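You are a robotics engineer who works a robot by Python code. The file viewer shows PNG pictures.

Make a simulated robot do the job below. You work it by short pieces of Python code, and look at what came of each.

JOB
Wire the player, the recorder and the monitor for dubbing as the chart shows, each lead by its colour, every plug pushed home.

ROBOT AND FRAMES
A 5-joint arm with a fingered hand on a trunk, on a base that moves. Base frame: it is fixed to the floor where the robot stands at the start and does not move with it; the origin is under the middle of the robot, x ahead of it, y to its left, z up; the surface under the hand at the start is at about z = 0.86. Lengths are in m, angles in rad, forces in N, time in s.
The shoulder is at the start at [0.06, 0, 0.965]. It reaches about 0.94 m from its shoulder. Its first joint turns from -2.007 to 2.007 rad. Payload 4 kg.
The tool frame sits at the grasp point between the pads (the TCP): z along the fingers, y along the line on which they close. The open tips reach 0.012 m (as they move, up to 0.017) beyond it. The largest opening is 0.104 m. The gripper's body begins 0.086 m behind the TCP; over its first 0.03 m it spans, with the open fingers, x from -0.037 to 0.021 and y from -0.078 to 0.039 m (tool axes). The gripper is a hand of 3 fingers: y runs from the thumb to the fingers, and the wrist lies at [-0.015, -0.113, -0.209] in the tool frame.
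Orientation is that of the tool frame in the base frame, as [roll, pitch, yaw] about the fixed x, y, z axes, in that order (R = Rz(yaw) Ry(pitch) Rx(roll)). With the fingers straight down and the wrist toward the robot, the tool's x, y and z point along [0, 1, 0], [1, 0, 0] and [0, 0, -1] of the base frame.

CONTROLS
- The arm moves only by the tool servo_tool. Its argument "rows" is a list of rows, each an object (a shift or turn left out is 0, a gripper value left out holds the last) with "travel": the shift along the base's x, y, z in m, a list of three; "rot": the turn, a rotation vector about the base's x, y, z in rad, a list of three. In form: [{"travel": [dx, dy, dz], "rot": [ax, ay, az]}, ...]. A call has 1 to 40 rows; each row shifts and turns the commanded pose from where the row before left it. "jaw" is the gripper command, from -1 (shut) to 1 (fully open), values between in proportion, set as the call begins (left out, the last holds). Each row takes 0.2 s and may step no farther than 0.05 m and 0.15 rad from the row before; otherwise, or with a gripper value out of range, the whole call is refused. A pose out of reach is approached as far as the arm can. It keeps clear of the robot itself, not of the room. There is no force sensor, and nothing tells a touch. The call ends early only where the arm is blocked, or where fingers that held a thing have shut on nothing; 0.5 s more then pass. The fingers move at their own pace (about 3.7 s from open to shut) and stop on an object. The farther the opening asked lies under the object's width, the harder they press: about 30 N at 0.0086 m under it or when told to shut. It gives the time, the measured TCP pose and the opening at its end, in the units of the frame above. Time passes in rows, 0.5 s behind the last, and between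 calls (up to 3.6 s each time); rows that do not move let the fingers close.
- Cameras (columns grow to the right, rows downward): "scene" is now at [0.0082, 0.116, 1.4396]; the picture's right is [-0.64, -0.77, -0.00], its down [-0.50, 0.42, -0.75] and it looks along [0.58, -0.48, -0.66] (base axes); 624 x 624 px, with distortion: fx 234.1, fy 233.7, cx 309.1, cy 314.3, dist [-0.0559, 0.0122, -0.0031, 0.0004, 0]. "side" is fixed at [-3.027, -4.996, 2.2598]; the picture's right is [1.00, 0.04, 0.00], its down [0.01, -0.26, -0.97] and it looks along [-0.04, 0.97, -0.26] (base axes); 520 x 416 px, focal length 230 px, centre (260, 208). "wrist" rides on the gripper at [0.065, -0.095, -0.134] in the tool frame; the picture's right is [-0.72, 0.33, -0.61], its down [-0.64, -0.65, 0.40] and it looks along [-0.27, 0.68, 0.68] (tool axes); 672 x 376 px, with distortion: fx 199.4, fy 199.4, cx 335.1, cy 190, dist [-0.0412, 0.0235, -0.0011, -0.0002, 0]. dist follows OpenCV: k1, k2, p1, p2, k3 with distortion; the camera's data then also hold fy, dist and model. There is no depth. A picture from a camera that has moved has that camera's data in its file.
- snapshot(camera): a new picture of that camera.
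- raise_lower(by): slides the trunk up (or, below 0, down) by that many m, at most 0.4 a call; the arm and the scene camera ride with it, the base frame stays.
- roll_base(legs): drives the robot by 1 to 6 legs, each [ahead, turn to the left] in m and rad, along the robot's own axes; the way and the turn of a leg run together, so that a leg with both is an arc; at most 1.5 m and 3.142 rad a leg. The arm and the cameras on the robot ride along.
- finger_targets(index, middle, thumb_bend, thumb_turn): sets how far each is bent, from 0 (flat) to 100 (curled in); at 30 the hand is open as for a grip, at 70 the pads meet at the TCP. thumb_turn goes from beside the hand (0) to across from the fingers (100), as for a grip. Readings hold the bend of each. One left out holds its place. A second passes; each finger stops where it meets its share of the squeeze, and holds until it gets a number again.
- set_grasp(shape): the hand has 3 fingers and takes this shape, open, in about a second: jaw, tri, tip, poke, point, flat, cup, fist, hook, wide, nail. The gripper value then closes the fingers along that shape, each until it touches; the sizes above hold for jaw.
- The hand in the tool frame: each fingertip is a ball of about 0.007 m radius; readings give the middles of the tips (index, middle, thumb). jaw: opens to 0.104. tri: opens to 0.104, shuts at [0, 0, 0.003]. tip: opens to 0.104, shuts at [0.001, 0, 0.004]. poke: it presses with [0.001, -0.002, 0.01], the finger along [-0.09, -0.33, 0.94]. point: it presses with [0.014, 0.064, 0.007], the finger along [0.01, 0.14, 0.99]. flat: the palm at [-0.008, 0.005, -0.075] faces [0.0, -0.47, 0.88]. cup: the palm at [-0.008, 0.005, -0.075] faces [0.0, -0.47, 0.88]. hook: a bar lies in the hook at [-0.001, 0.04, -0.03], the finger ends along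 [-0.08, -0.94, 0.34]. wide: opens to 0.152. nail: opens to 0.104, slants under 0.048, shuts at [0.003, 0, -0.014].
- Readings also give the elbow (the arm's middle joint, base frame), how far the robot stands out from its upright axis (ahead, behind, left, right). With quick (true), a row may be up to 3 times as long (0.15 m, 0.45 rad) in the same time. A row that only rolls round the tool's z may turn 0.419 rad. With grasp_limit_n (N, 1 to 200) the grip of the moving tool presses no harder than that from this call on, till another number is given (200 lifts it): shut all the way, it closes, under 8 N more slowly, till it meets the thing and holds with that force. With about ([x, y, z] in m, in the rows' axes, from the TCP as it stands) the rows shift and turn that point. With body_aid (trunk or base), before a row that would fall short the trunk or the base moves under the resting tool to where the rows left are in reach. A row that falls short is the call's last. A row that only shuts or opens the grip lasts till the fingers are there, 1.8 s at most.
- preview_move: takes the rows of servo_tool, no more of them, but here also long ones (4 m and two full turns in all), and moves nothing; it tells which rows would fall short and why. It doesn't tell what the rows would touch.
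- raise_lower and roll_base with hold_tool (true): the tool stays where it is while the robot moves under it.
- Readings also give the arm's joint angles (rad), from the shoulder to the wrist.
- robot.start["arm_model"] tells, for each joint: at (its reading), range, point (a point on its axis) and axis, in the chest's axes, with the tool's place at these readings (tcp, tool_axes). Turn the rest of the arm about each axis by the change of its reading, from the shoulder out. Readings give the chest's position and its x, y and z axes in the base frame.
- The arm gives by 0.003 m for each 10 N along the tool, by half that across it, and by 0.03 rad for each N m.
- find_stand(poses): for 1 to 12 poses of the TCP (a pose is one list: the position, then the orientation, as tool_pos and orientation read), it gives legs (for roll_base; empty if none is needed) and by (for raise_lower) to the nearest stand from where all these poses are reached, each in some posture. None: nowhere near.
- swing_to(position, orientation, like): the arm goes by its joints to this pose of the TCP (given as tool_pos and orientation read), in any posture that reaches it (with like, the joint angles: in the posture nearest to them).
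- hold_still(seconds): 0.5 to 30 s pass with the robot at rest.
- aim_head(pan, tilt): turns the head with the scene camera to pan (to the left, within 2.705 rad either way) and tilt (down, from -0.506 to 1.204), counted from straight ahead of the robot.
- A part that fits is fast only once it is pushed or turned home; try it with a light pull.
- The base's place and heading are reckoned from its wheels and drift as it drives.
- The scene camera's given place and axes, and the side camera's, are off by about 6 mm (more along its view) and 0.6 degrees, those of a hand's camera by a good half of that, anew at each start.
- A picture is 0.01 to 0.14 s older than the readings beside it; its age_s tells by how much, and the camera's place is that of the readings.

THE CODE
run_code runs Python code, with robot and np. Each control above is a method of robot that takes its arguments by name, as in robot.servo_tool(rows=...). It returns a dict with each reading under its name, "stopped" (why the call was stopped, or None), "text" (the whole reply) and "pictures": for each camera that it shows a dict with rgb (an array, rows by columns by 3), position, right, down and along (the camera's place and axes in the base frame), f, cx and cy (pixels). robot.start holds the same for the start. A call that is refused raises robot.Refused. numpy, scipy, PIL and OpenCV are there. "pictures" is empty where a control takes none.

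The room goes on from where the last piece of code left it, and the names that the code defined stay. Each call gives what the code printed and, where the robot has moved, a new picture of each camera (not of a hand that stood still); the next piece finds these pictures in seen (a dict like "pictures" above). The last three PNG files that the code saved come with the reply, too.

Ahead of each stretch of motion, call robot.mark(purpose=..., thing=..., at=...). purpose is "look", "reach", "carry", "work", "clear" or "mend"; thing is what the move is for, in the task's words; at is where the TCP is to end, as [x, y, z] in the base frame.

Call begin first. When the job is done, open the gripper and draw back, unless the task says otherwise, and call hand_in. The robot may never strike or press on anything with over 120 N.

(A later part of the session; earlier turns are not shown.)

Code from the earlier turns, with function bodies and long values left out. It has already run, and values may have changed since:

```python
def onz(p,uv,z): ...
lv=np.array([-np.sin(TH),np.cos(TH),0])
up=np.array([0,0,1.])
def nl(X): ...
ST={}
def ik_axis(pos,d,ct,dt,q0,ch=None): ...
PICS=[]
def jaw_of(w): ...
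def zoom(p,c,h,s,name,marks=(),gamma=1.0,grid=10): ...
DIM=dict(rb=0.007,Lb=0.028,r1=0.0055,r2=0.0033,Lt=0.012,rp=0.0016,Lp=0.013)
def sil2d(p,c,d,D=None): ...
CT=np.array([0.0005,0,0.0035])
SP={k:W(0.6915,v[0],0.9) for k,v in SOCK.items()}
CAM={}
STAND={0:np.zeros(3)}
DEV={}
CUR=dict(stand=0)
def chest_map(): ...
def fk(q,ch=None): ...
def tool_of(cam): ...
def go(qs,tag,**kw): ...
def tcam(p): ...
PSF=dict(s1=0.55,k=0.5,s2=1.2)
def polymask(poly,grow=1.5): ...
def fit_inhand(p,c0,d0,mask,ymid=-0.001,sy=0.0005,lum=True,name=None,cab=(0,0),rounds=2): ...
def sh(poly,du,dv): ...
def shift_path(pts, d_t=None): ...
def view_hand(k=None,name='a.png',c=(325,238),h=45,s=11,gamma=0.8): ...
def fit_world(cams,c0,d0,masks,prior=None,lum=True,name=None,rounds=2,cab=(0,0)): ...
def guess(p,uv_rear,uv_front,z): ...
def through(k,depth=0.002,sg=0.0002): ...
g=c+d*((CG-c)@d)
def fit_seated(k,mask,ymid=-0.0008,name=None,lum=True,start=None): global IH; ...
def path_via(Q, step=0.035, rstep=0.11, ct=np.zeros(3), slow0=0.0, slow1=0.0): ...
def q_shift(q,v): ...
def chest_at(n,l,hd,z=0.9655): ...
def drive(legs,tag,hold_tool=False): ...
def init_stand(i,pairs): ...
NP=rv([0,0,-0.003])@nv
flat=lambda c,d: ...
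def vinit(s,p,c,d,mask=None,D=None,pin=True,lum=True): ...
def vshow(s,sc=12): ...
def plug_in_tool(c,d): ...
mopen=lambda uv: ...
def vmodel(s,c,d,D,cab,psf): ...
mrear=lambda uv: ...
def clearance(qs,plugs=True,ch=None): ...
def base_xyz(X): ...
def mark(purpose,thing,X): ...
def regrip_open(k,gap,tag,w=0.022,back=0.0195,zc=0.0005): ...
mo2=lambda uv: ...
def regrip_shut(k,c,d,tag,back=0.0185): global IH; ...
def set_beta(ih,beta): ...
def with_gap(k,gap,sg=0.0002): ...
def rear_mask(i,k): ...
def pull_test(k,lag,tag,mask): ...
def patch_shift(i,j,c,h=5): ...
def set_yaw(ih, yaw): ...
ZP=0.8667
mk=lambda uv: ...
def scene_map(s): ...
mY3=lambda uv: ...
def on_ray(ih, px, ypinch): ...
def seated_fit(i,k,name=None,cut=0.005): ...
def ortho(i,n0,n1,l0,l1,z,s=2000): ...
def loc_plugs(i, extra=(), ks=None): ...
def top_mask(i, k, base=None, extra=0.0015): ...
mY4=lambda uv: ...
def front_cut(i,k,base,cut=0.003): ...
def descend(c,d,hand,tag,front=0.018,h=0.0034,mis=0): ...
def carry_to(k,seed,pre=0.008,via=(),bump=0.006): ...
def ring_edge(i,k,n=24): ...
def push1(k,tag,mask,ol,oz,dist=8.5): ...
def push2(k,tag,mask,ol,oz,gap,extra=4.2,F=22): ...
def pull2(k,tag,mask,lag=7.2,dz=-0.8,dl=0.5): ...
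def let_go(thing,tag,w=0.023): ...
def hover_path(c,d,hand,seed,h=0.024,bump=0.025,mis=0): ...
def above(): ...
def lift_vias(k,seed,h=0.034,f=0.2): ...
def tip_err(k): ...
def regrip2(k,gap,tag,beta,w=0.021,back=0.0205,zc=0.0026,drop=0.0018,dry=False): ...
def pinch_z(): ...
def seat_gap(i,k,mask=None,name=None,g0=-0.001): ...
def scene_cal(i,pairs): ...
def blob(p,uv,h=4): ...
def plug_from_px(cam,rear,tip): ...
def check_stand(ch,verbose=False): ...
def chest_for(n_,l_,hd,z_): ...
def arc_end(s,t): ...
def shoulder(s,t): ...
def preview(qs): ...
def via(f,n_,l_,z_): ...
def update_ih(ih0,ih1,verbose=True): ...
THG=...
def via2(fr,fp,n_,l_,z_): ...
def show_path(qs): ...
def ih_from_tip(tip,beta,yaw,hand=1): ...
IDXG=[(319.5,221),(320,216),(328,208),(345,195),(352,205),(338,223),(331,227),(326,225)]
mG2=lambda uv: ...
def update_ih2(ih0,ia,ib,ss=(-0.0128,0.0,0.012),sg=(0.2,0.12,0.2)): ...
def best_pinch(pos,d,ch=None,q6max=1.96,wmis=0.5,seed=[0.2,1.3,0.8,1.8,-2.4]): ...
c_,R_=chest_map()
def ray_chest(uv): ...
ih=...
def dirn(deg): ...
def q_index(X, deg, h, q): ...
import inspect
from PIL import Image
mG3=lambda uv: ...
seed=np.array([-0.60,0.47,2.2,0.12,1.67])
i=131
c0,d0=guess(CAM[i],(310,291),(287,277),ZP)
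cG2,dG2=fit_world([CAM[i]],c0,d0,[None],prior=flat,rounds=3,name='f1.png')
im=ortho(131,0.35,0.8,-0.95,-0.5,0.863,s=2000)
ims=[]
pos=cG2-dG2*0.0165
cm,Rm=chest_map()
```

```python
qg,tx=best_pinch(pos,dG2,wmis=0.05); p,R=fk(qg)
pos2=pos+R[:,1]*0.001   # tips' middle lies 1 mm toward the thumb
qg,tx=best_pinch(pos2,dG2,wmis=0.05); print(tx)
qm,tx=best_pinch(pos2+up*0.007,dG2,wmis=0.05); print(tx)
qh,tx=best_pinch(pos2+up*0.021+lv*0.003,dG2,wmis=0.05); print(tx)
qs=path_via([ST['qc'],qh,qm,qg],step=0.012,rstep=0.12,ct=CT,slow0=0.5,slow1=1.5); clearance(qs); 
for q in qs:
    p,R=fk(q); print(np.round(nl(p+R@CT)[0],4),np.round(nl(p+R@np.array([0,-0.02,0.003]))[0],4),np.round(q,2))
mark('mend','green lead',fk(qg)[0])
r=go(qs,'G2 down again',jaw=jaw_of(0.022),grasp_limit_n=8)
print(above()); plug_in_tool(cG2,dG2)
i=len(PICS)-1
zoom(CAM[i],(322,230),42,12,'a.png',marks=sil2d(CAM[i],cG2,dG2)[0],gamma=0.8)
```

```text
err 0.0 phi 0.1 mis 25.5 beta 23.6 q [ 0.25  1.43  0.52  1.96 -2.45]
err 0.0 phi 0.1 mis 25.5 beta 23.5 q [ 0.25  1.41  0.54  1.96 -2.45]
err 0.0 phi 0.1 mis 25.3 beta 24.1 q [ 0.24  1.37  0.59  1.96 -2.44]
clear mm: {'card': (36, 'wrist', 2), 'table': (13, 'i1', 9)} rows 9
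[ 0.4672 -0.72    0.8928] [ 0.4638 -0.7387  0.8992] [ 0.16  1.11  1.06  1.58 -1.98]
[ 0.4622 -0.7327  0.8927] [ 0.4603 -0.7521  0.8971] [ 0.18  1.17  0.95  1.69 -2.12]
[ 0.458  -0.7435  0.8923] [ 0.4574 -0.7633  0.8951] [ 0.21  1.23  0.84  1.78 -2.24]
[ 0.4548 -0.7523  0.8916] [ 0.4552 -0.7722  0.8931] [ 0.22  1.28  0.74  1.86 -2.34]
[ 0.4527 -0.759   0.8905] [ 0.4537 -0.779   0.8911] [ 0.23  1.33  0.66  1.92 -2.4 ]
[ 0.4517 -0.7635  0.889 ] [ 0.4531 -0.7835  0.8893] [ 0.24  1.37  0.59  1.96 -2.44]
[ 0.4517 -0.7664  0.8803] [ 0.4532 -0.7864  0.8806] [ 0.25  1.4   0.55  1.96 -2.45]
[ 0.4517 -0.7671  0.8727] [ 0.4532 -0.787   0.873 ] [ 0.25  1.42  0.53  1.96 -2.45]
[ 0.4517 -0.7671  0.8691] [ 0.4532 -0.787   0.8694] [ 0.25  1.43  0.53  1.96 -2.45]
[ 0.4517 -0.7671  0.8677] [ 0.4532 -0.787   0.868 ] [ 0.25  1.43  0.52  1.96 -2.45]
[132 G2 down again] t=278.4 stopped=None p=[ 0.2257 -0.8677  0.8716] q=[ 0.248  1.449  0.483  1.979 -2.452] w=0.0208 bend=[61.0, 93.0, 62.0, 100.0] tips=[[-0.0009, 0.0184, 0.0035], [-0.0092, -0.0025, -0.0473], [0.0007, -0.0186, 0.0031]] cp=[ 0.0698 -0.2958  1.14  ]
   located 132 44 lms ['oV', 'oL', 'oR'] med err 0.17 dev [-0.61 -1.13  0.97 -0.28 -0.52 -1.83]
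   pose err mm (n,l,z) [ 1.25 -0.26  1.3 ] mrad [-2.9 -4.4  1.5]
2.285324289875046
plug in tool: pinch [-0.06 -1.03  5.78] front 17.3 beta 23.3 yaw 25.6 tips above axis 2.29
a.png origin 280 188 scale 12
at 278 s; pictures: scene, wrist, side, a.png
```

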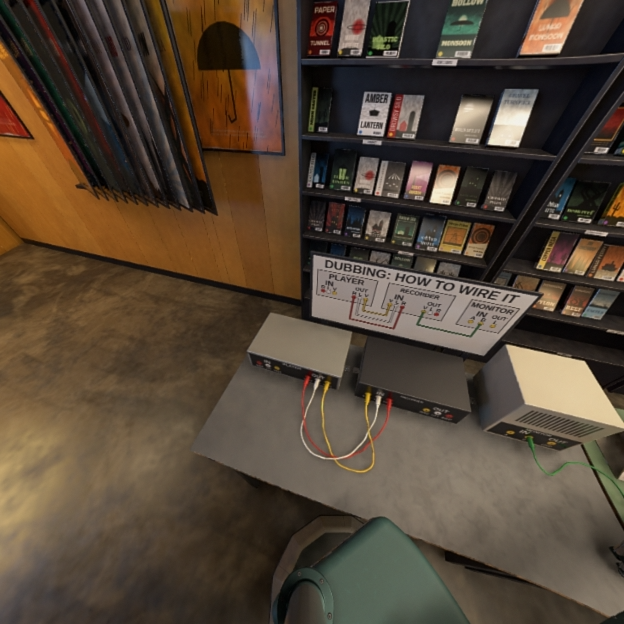

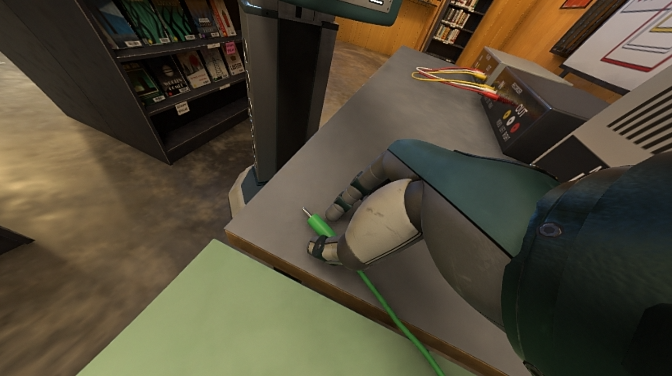

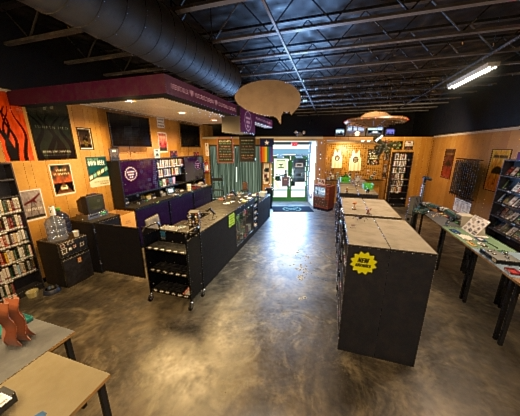

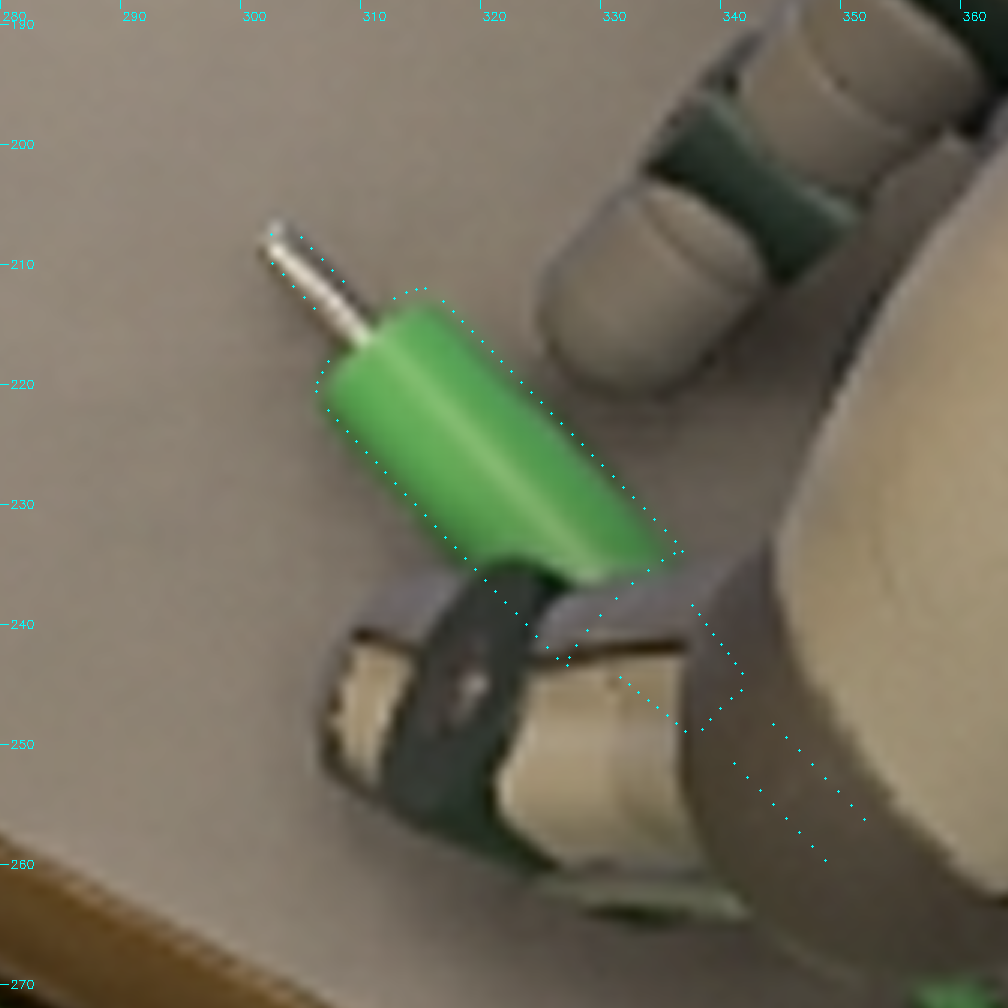

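```python
print(patch_shift(114,132,(340,205)),patch_shift(114,132,(318,247)))
q0=ST['qc']; q1=q_shift(q0,-up*0.0008); z0=ST['p'][2]
r=go([q0,q1]+[q1]*5,'G2 shut again',jaw=-1,grasp_limit_n=8)
print('dz',(ST['p'][2]-z0)*1e3,above())
i=len(PICS)-1
c0=onz(CAM[i],[(305.5,221)],ZP)[0]
c,d=fit_world([CAM[i]],c0,dirn(176),[mG3],prior=flat,rounds=3,name='f1.png')
ihA=plug_in_tool(c,d)
ims=[]
for j in (116,130,i):
    t=tcam(PICS[j]['w']); zoom(t,(320,228),28,10,'t.png',marks=np.r_[np.array(THG[:9]),np.array(IDXG)],gamma=0.75); ims.append(np.array(Image.open('t.png').convert('RGB')))
Image.fromarray(np.hstack(ims)).save('cmp.png')
```

```text
[0.26 0.3 ] [ 0.05 -2.14]
[133 G2 shut again] t=280.6 stopped=None p=[ 0.2261 -0.8683  0.8726] q=[ 0.248  1.45   0.48   1.979 -2.452] w=0.0063 bend=[68.0, 100.0, 67.0, 100.0] tips=[[0.0013, 0.0098, 0.0042], [-0.0076, -0.0032, -0.0572], [0.0021, -0.0134, 0.004]] cp=[ 0.0698 -0.2959  1.1399]
   located 133 43 lms ['oV', 'oL', 'oR'] med err 0.17 dev [-0.51 -0.48  1.13 -0.44  0.68 -1.09]
   pose err mm (n,l,z) [ 0.16 -0.59  0.67] mrad [-2.3  0.3 -0.8]
dz 1.0000000000000009 2.151276829441384
plug front nl [ 0.4357 -0.7671  0.8667] tip [ 0.4233 -0.764   0.8667] yaw 165.8 pitch 0.0 sd 1.93
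plug in tool: pinch [ 0.47 -3.4   5.9 ] front 17.0 beta 24.8 yaw 16.8 tips above axis 2.15
t.png origin 292 200 scale 10
t.png origin 292 200 scale 10
t.png origin 292 200 scale 10
at 281 s; pictures: scene, wrist, side, f1.png, t.png, cmp.png
```

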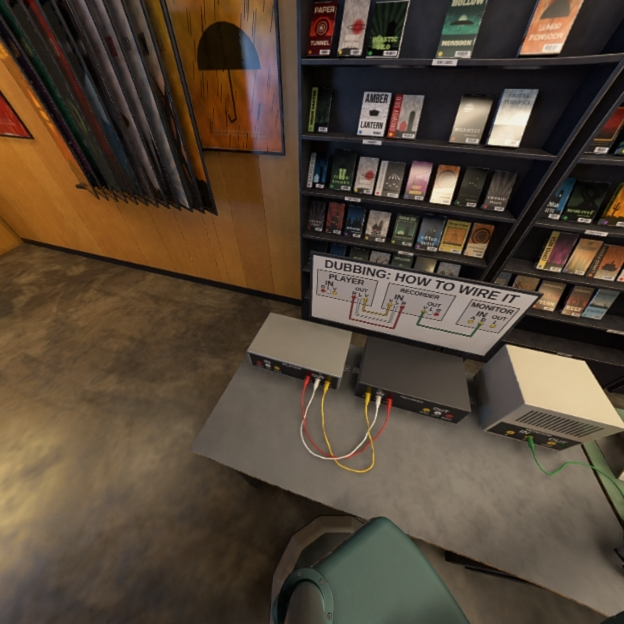

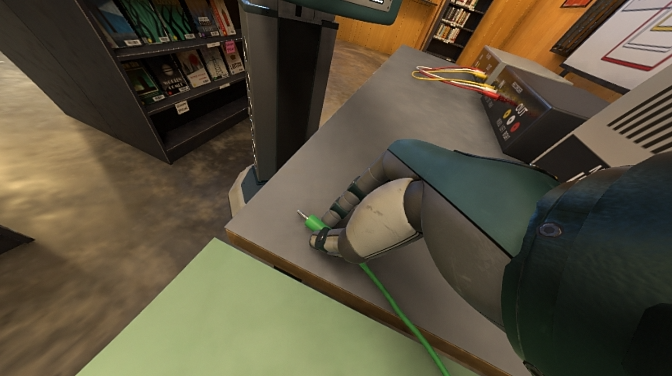

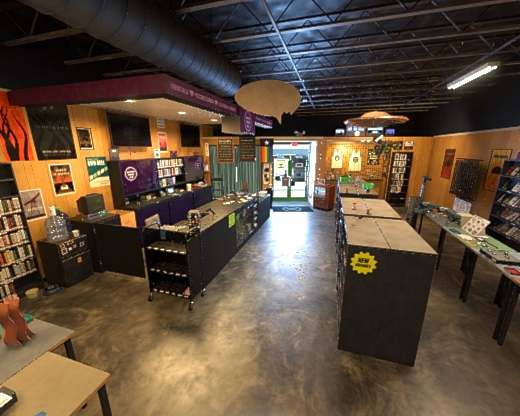

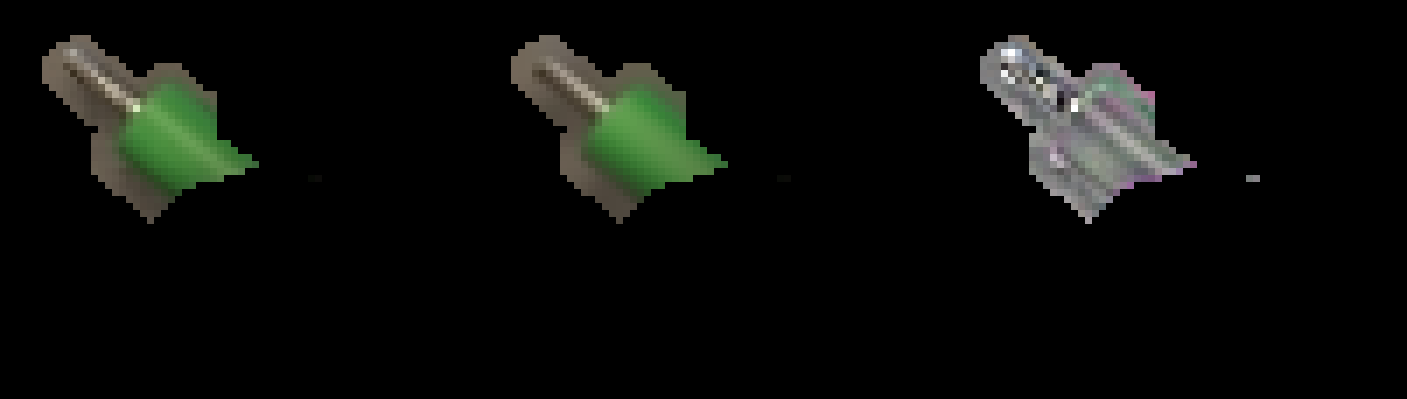

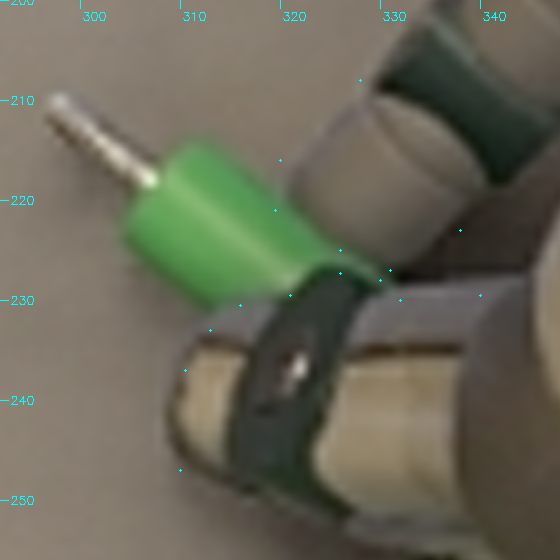

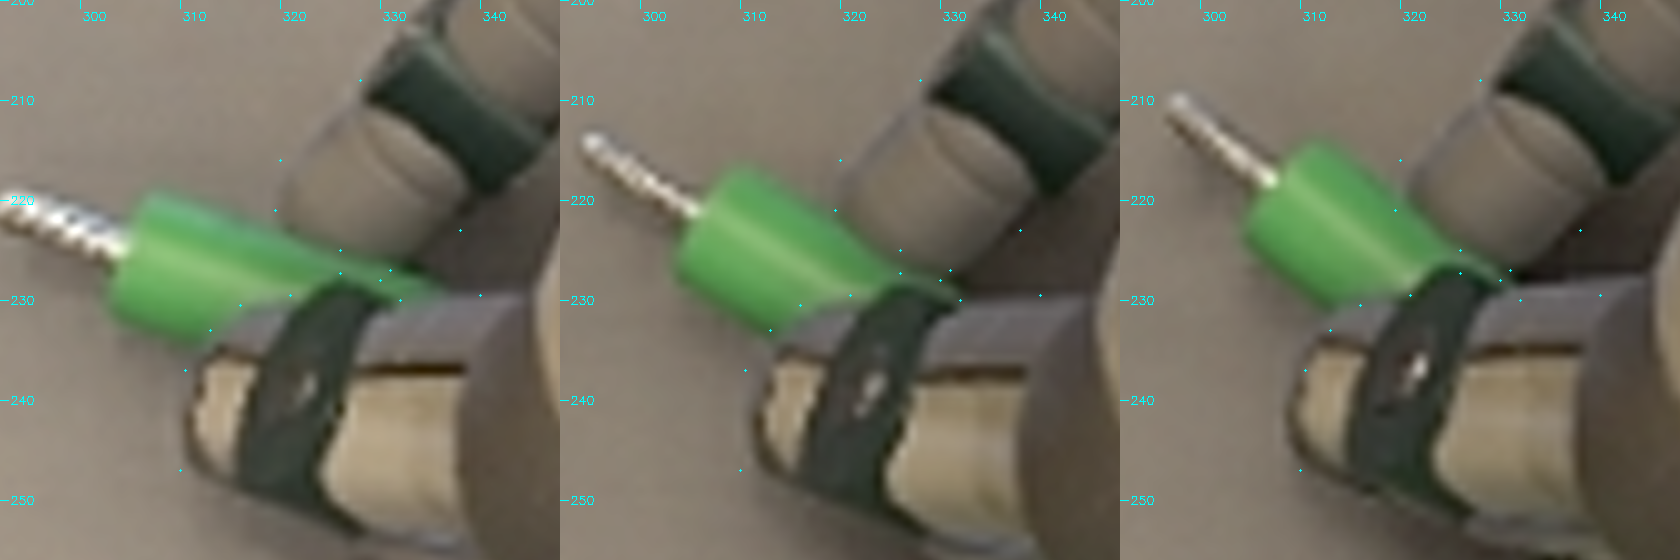

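```python
q0=ST['qc']; qs=[q0]+[q_shift(q0,up*h) for h in (0.0007,0.0014,0.002,0.002)]
r=go(qs,'G2 ease')
print(above())
i=len(PICS)-1
c0=onz(CAM[i],[(306,220)],ZP)[0]
mG4=lambda uv:polymask(sh(THG,-1.2,-0.8))(uv)&polymask(sh(IDXG,0,0.2),grow=0.5)(uv)
c,d=fit_world([CAM[i]],c0,dirn(170),[mG4],prior=flat,rounds=3,name='f1.png')
ihA=plug_in_tool(c,d)
def cmp_pics(js,c=(320,228),h=28,s=10):
    ims=[]
    for j in js:
        t=tcam(PICS[j]['w']); zoom(t,c,h,s,'/tmp/t_.bmp',marks=np.r_[np.array(THG[:9]),np.array(IDXG)],gamma=0.75); ims.append(np.array(Image.open('/tmp/t_.bmp').convert('RGB')))
    Image.fromarray(np.hstack(ims)).save('cmp.png')
cmp_pics((130,133,i))
```

```text
[134 G2 ease] t=281.7 stopped=None p=[ 0.2249 -0.8676  0.8719] q=[ 0.25   1.449  0.487  1.977 -2.452] w=0.0062 bend=[68.0, 100.0, 67.0, 100.0] tips=[[0.0013, 0.0098, 0.0042], [-0.0077, -0.0027, -0.0578], [0.0014, -0.0124, 0.0035]] cp=[ 0.0698 -0.296   1.1398]
   located 134 44 lms ['oV', 'oL', 'oR'] med err 0.20 dev [-0.33 -0.6   1.85  0.15  0.81 -0.78]
   pose err mm (n,l,z) [-0.95 -0.03 -1.5 ] mrad [2.3 0.2 0.1]
2.647698344384941
plug front nl [ 0.4348 -0.7672  0.8667] tip [ 0.4223 -0.7645  0.8667] yaw 167.8 pitch 0.0 sd 1.94
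plug in tool: pinch [ 0.02 -2.9   6.22] front 17.1 beta 25.2 yaw 14.7 tips above axis 2.65
/tmp/t_.bmp origin 292 200 scale 10
/tmp/t_.bmp origin 292 200 scale 10
/tmp/t_.bmp origin 292 200 scale 10
at 282 s; pictures: scene, wrist, side, f1.png, cmp.png
```

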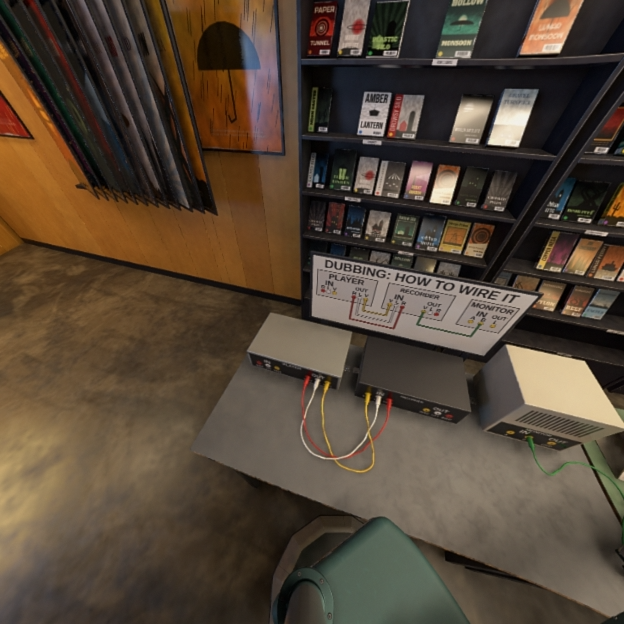

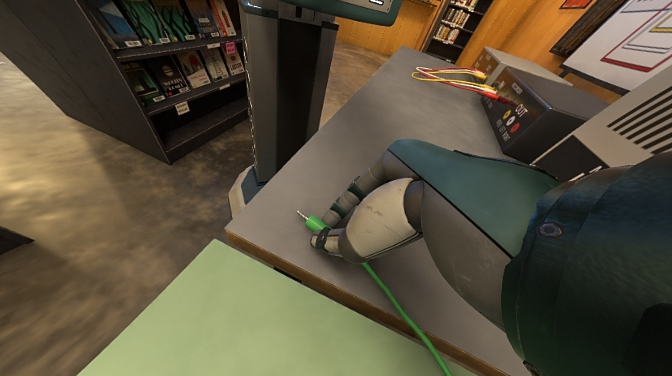

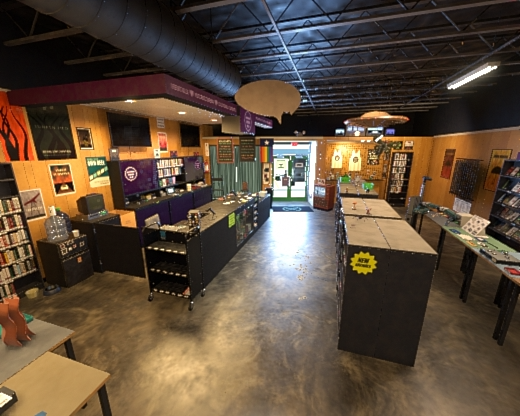

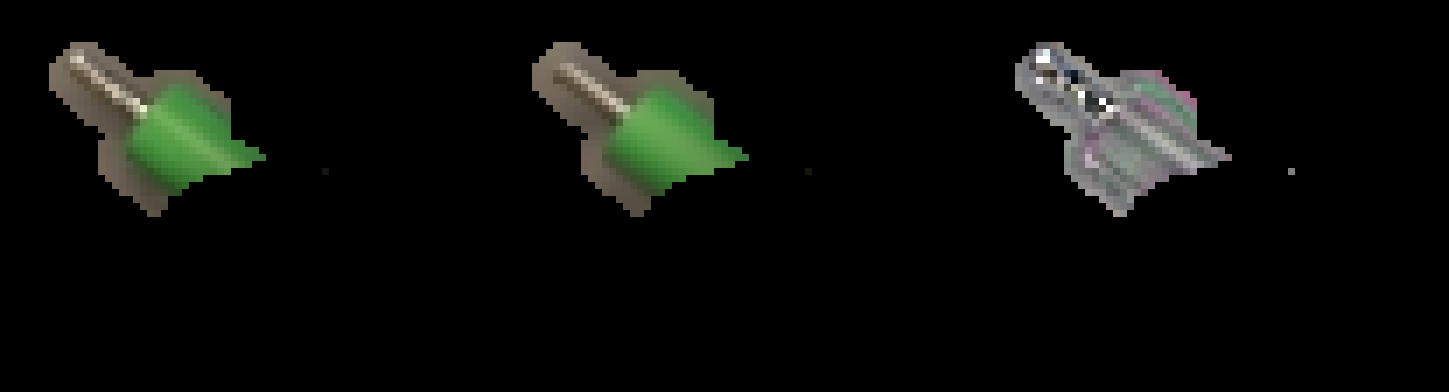

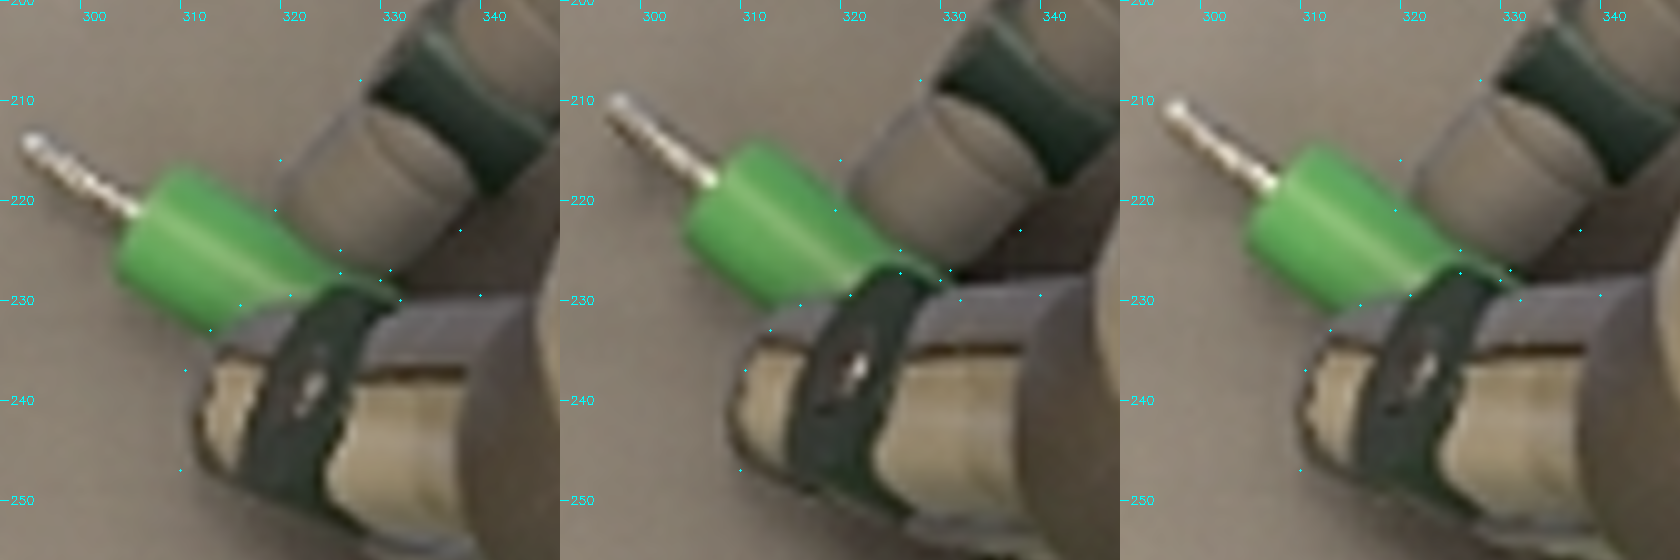

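```python
q0=ST['qc']; qs=[q0]+[q_shift(q0,up*h) for h in (0.001,0.002,0.0035,0.006,0.010)]
mark('carry','green lead',fk(qs[-1])[0])
r=go(qs,'G2 lift')
print(above())
i=len(PICS)-1
cmp_pics((117,134,i))
```

```text
[135 G2 lift] t=283.0 stopped=None p=[ 0.2246 -0.866   0.8812] q=[ 0.25   1.415  0.525  1.974 -2.454] w=0.0054 bend=[67.0, 98.0, 68.0, 100.0] tips=[[0.001, 0.0101, 0.0037], [-0.0077, -0.0033, -0.0554], [0.0014, -0.0124, 0.0035]] cp=[ 0.07   -0.2961  1.1399]
   located 135 47 lms ['oV', 'oL', 'oR'] med err 0.23 dev [-0.35 -0.13  1.23 -0.46  1.9  -0.81]
   pose err mm (n,l,z) [-0.22  1.41 -0.85] mrad [2.4 0.7 0.5]
11.802639541631077
/tmp/t_.bmp origin 292 200 scale 10
/tmp/t_.bmp origin 292 200 scale 10
/tmp/t_.bmp origin 292 200 scale 10
at 283 s; pictures: scene, wrist, side, cmp.png
```

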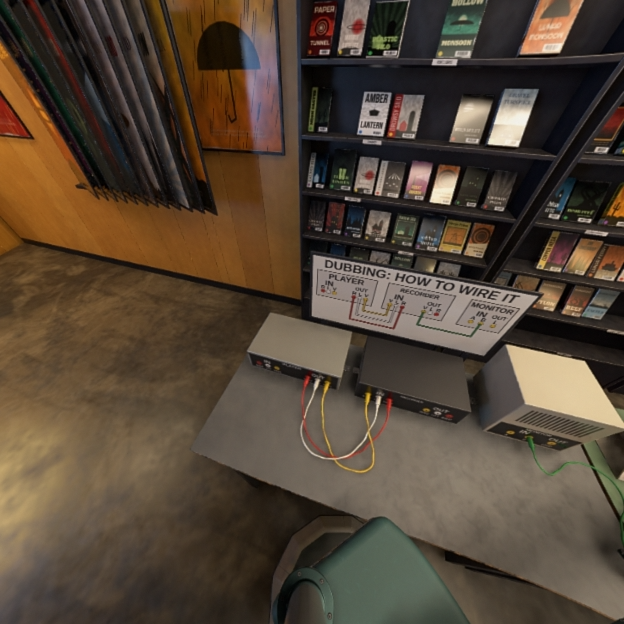

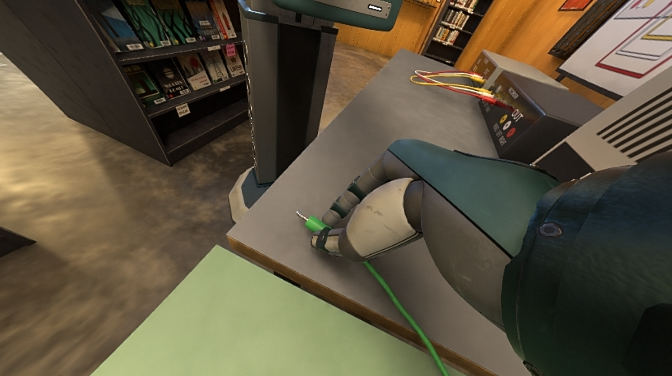

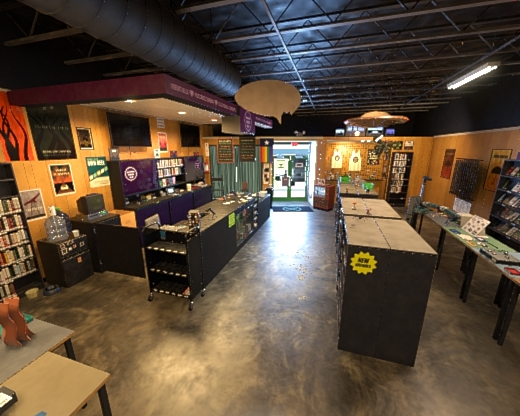

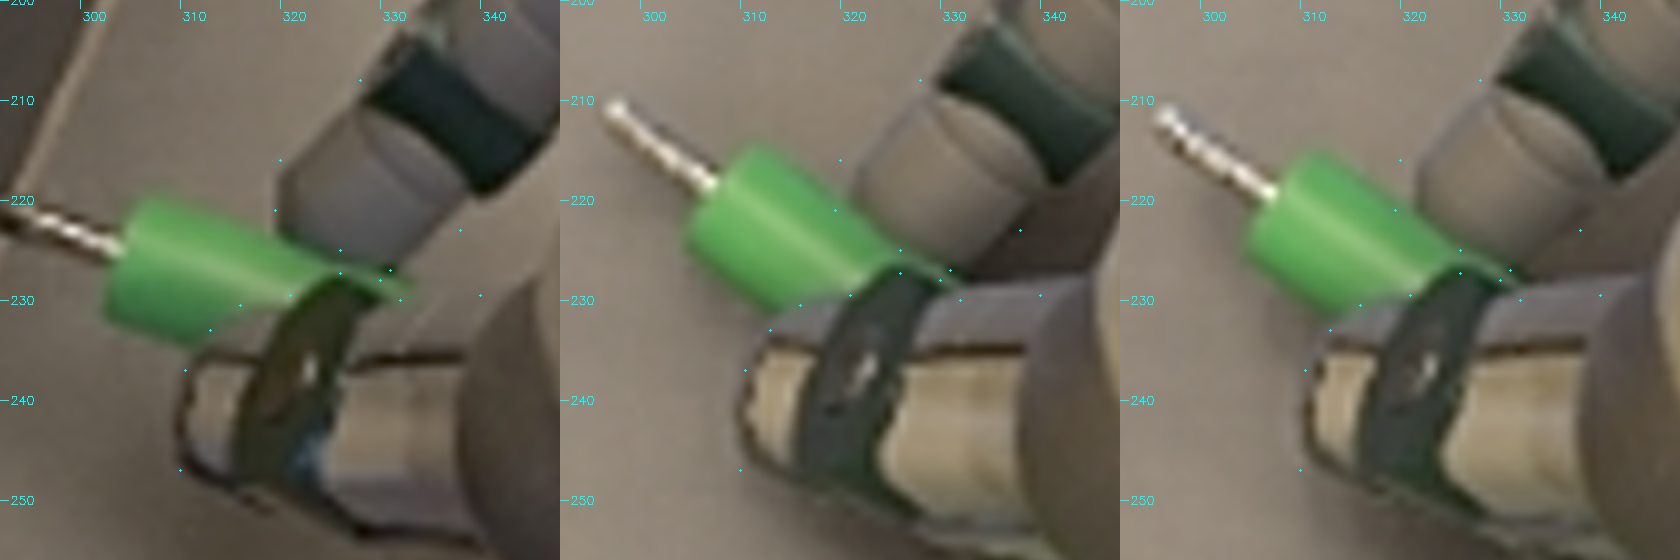

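```python
TH5=[(309.5,247),(309.8,237),(312.5,232.3),(316,229.7),(321,228.6),(323,226.5),(326,225.6),(330,227),(332.5,228.5),(340,227.5),(346,227),(350,208),(420,185),(420,280),(310,280)]
IX5=[(321,220.5),(321.3,215),(329,207),(346,194),(353,204),(339,222),(332,226),(327,224.3)]
mG5=lambda uv:polymask(TH5)(uv)&polymask(IX5,grow=0.3)(uv)
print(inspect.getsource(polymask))
c,d=fit_world([CAM[134]],c,d,[mG5],prior=flat,rounds=3)
P_,R_=tool_of(134) if True else None
ih134=((c-P_)@R_,d@R_); g=ih134[0]+ih134[1]*((CT-ih134[0])@ih134[1]); print(g*1e3,np.degrees(np.arcsin(ih134[1])),(ih134[0]+ih134[1]*DIM['Lp'])*1e3)
for j in (134,135):
    for ym in (-0.001,-0.002):
        ih=fit_inhand(PICS[j]['w'],ih134[0],ih134[1],mG5,ymid=ym,sy=0.00005,rounds=4,name='f2.png')
t=tcam(PICS[135]['w'])
zoom(t,(320,228),34,14,'a.png',marks=sil2d(t,*ih)[0],gamma=0.8)
```

```text
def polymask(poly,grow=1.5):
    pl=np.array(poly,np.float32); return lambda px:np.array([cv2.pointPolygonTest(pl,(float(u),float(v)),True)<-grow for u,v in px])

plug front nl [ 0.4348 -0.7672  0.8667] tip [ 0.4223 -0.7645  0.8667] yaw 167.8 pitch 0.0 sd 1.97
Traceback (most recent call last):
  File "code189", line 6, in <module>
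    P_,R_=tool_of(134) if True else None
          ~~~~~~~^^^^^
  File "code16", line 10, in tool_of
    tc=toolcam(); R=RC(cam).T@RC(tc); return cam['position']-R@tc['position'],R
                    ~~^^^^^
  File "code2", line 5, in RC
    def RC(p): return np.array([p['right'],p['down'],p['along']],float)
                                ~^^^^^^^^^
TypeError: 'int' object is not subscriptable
at 283 s; pictures: none, as the robot has not moved
```

```python
P_,R_=tool_of(CAM[134])
ih134=((c-P_)@R_,d@R_); g=ih134[0]+ih134[1]*((CT-ih134[0])@ih134[1]); print(g*1e3,np.degrees(np.arcsin(ih134[1])),(ih134[0]+ih134[1]*DIM['Lp'])*1e3)
FI={}
for j in (134,135):
    for ym in (-0.001,-0.002):
        FI[j,ym]=ih=fit_inhand(PICS[j]['w'],ih134[0],ih134[1],mG5,ymid=ym,sy=0.00005,rounds=4,name='f2.png')
t=tcam(PICS[135]['w'])
zoom(t,(320,228),34,14,'a.png',marks=sil2d(t,*ih)[0],gamma=0.8)
```

```text
[ 0.0152 -2.9021  6.2239] [60.2936 14.7248 25.1763] [26.001   4.7022 18.9511]
in hand: pinch pt mm [-1.28 -0.98  9.57] front 17.7 d [0.9313 0.1997 0.3048] beta 17.7 yaw 11.5 tip mm [27.12  5.11 18.86] tip px [296.3815 211.3844] sd 1.91 sig [0.05 0.03 0.02 0.21 0.07]
in hand: pinch pt mm [-0.56 -2.    7.93] front 17.4 d [0.9272 0.2036 0.3145] beta 18.3 yaw 11.7 tip mm [27.47  4.16 17.44] tip px [296.3464 211.3894] sd 1.90 sig [0.05 0.03 0.02 0.2  0.09]
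in hand: pinch pt mm [-0.84 -1.01 10.31] front 17.3 d [0.9732 0.1015 0.2062] beta 11.9 yaw 5.8 tip mm [28.45  2.04 16.51] tip px [294.9149 212.0876] sd 1.91 sig [0.05 0.02 0.04 0.33 0.07]
in hand: pinch pt mm [-0.43 -2.05  8.58] front 17.4 d [0.9694 0.1073 0.2207] beta 12.7 yaw 6.2 tip mm [28.83  1.19 15.24] tip px [294.8167 212.0528] sd 1.91 sig [0.05 0.02 0.04 0.33 0.07]
a.png origin 286 194 scale 14
at 283 s; pictures: f2.png, a.png
```

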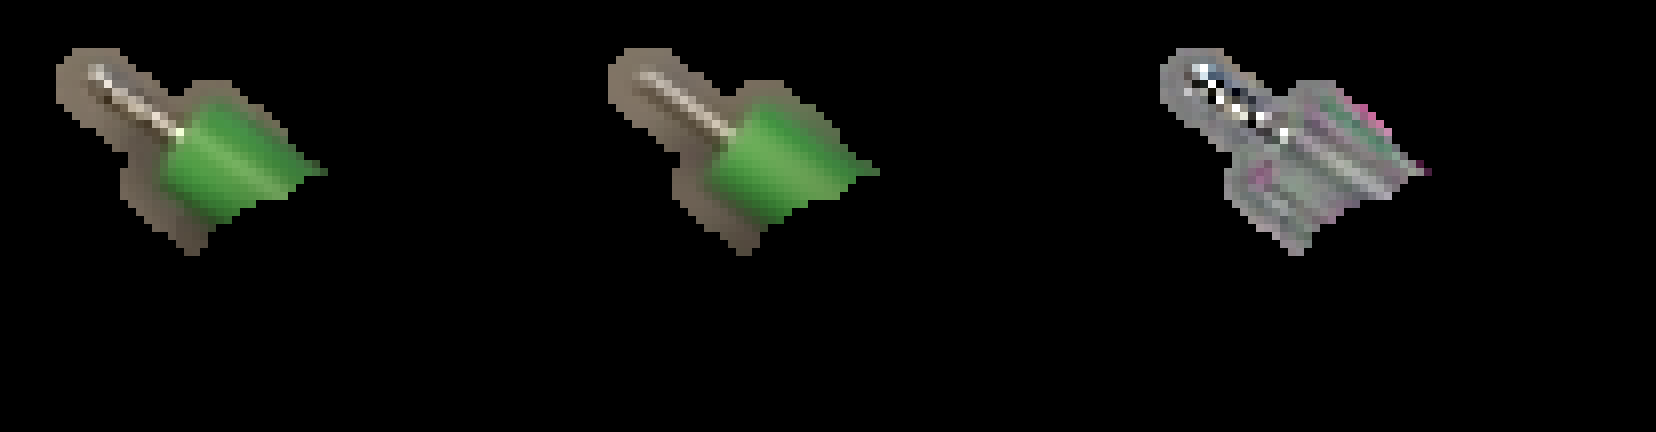

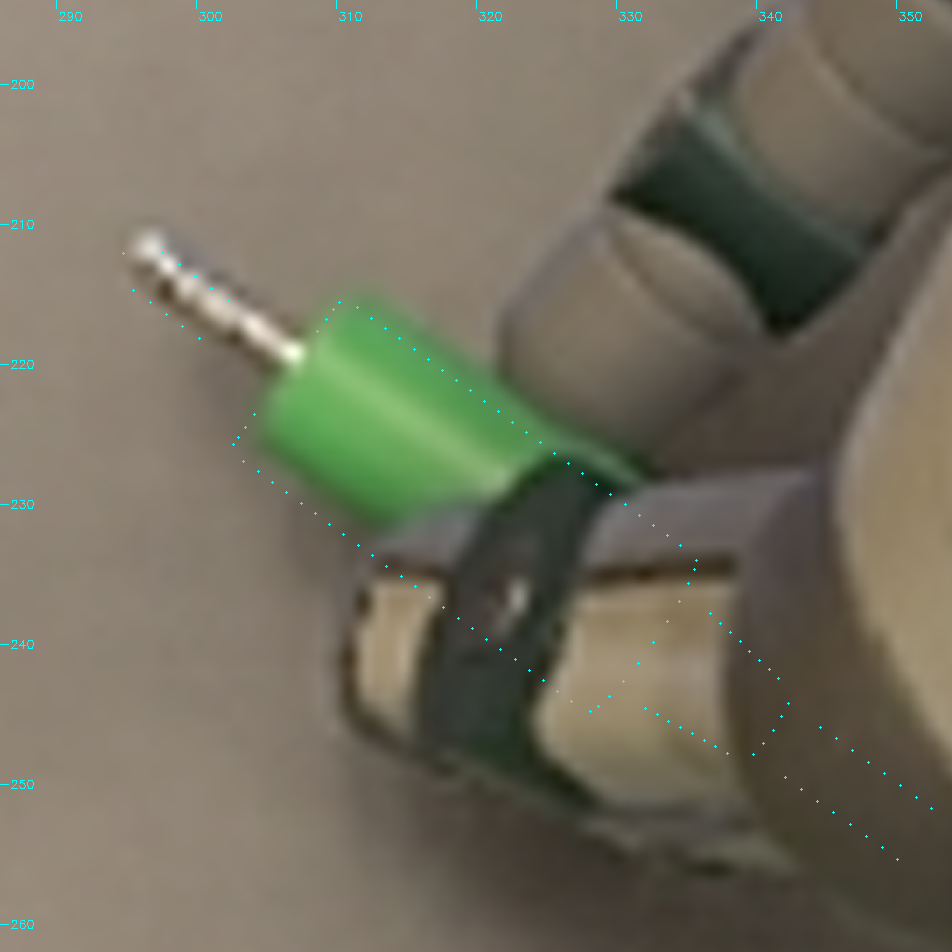

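```python
print(PSF)
for j in (134,135):
    ih=fit_inhand(PICS[j]['w'],ih134[0]+[0,0.0005,-0.0005],ih134[1],mG5,ymid=-0.001,sy=0.00005,rounds=4,lum=False,name='f2.png')
t=tcam(PICS[135]['w'])
zoom(t,(320,228),34,14,'a.png',marks=sil2d(t,*ih)[0],gamma=0.8)
# profiles across the plug
from scipy.ndimage import map_coordinates
def prof(j,c,ang,L=12,w=2):
    im=PICS[j]['w']['rgb'].astype(float); a=np.array([np.cos(ang),np.sin(ang)]); n=np.array([-a[1],a[0]]); s=np.arange(-L,L+.01,0.5)
    P=np.array(c)+s[:,None,None]*n+np.linspace(-w,w,9)[None,:,None]*a
    return s,np.stack([map_coordinates(im[...,k],[P[...,1],P[...,0]],order=3).mean(1) for k in range(3)],1)
s,v=prof(135,(312,223.5),np.radians(35))
for a,b in zip(s,v): print(a,np.round(b),'Y %.0f'%(b@[.299,.587,.114]),'g %.0f'%(b[1]-b[0]))
```

```text
{'s1': 0.383, 'k': 0.66, 's2': 0.96, 'sc': 1.1}
in hand: pinch pt mm [-1.01 -1.    7.27] front 17.6 d [0.8802 0.2324 0.4139] beta 24.4 yaw 13.4 tip mm [25.74  6.06 19.84] tip px [297.5028 211.905 ] sd 1.89 sig [0.04 0.03 0.02 0.22 0.09]
in hand: pinch pt mm [-0.99 -1.    7.68] front 17.3 d [0.9134 0.1757 0.3672] beta 21.5 yaw 10.1 tip mm [26.52  4.29 18.74] tip px [296.5388 212.393 ] sd 1.88 sig [0.04 0.02 0.02 0.29 0.08]
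a.png origin 286 194 scale 14
-12.0 [120. 107.  93.] Y 110 g -13
-11.5 [120. 107.  92.] Y 109 g -13
-11.0 [119. 107.  91.] Y 109 g -13
-10.5 [118. 106.  90.] Y 108 g -13
-10.0 [118. 106.  89.] Y 107 g -12
-9.5 [117. 106.  89.] Y 107 g -11
-9.0 [116. 107.  88.] Y 107 g -9
-8.5 [112. 109.  87.] Y 108 g -3
-8.0 [107. 113.  86.] Y 108 g 6
-7.5 [ 96. 116.  81.] Y 106 g 20
-7.0 [ 82. 118.  74.] Y 102 g 35
-6.5 [ 74. 125.  71.] Y 103 g 50
-6.0 [ 72. 135.  72.] Y 109 g 63
-5.5 [ 71. 142.  72.] Y 113 g 71
-5.0 [ 70. 145.  70.] Y 114 g 75
-4.5 [ 71. 146.  68.] Y 115 g 75
-4.0 [ 75. 148.  68.] Y 117 g 73
-3.5 [ 82. 152.  70.] Y 121 g 70
-3.0 [ 91. 158.  76.] Y 129 g 67
-2.5 [103. 167.  85.] Y 138 g 64
-2.0 [113. 175.  93.] Y 147 g 62
-1.5 [117. 178.  96.] Y 150 g 61
-1.0 [113. 175.  93.] Y 147 g 62
-0.5 [105. 169.  85.] Y 140 g 64
0.0 [ 96. 163.  78.] Y 133 g 67
0.5 [ 90. 159.  74.] Y 129 g 69
1.0 [ 86. 157.  72.] Y 126 g 71
1.5 [ 83. 155.  71.] Y 124 g 72
2.0 [ 79. 152.  68.] Y 121 g 73
2.5 [ 74. 148.  65.] Y 116 g 74
3.0 [ 68. 141.  60.] Y 110 g 74
3.5 [ 63. 135.  57.] Y 104 g 72
4.0 [ 60. 128.  54.] Y 99 g 68
4.5 [ 57. 119.  51.] Y 93 g 63
5.0 [ 53. 107.  46.] Y 84 g 53
5.5 [51. 93. 42.] Y 75 g 42
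6.0 [55. 85. 44.] Y 71 g 30
6.5 [65. 83. 51.] Y 74 g 18
7.0 [75. 82. 59.] Y 77 g 7
7.5 [82. 81. 64.] Y 79 g -1
8.0 [85. 79. 66.] Y 79 g -6
8.5 [88. 79. 68.] Y 81 g -8
9.0 [90. 81. 70.] Y 83 g -9
9.5 [93. 83. 71.] Y 85 g -10
10.0 [95. 85. 73.] Y 86 g -10
10.5 [97. 87. 75.] Y 88 g -10
11.0 [99. 89. 76.] Y 90 g -10
11.5 [101.  91.  78.] Y 93 g -10
12.0 [104.  94.  80.] Y 95 g -10
at 283 s; pictures: f2.png, a.png
```

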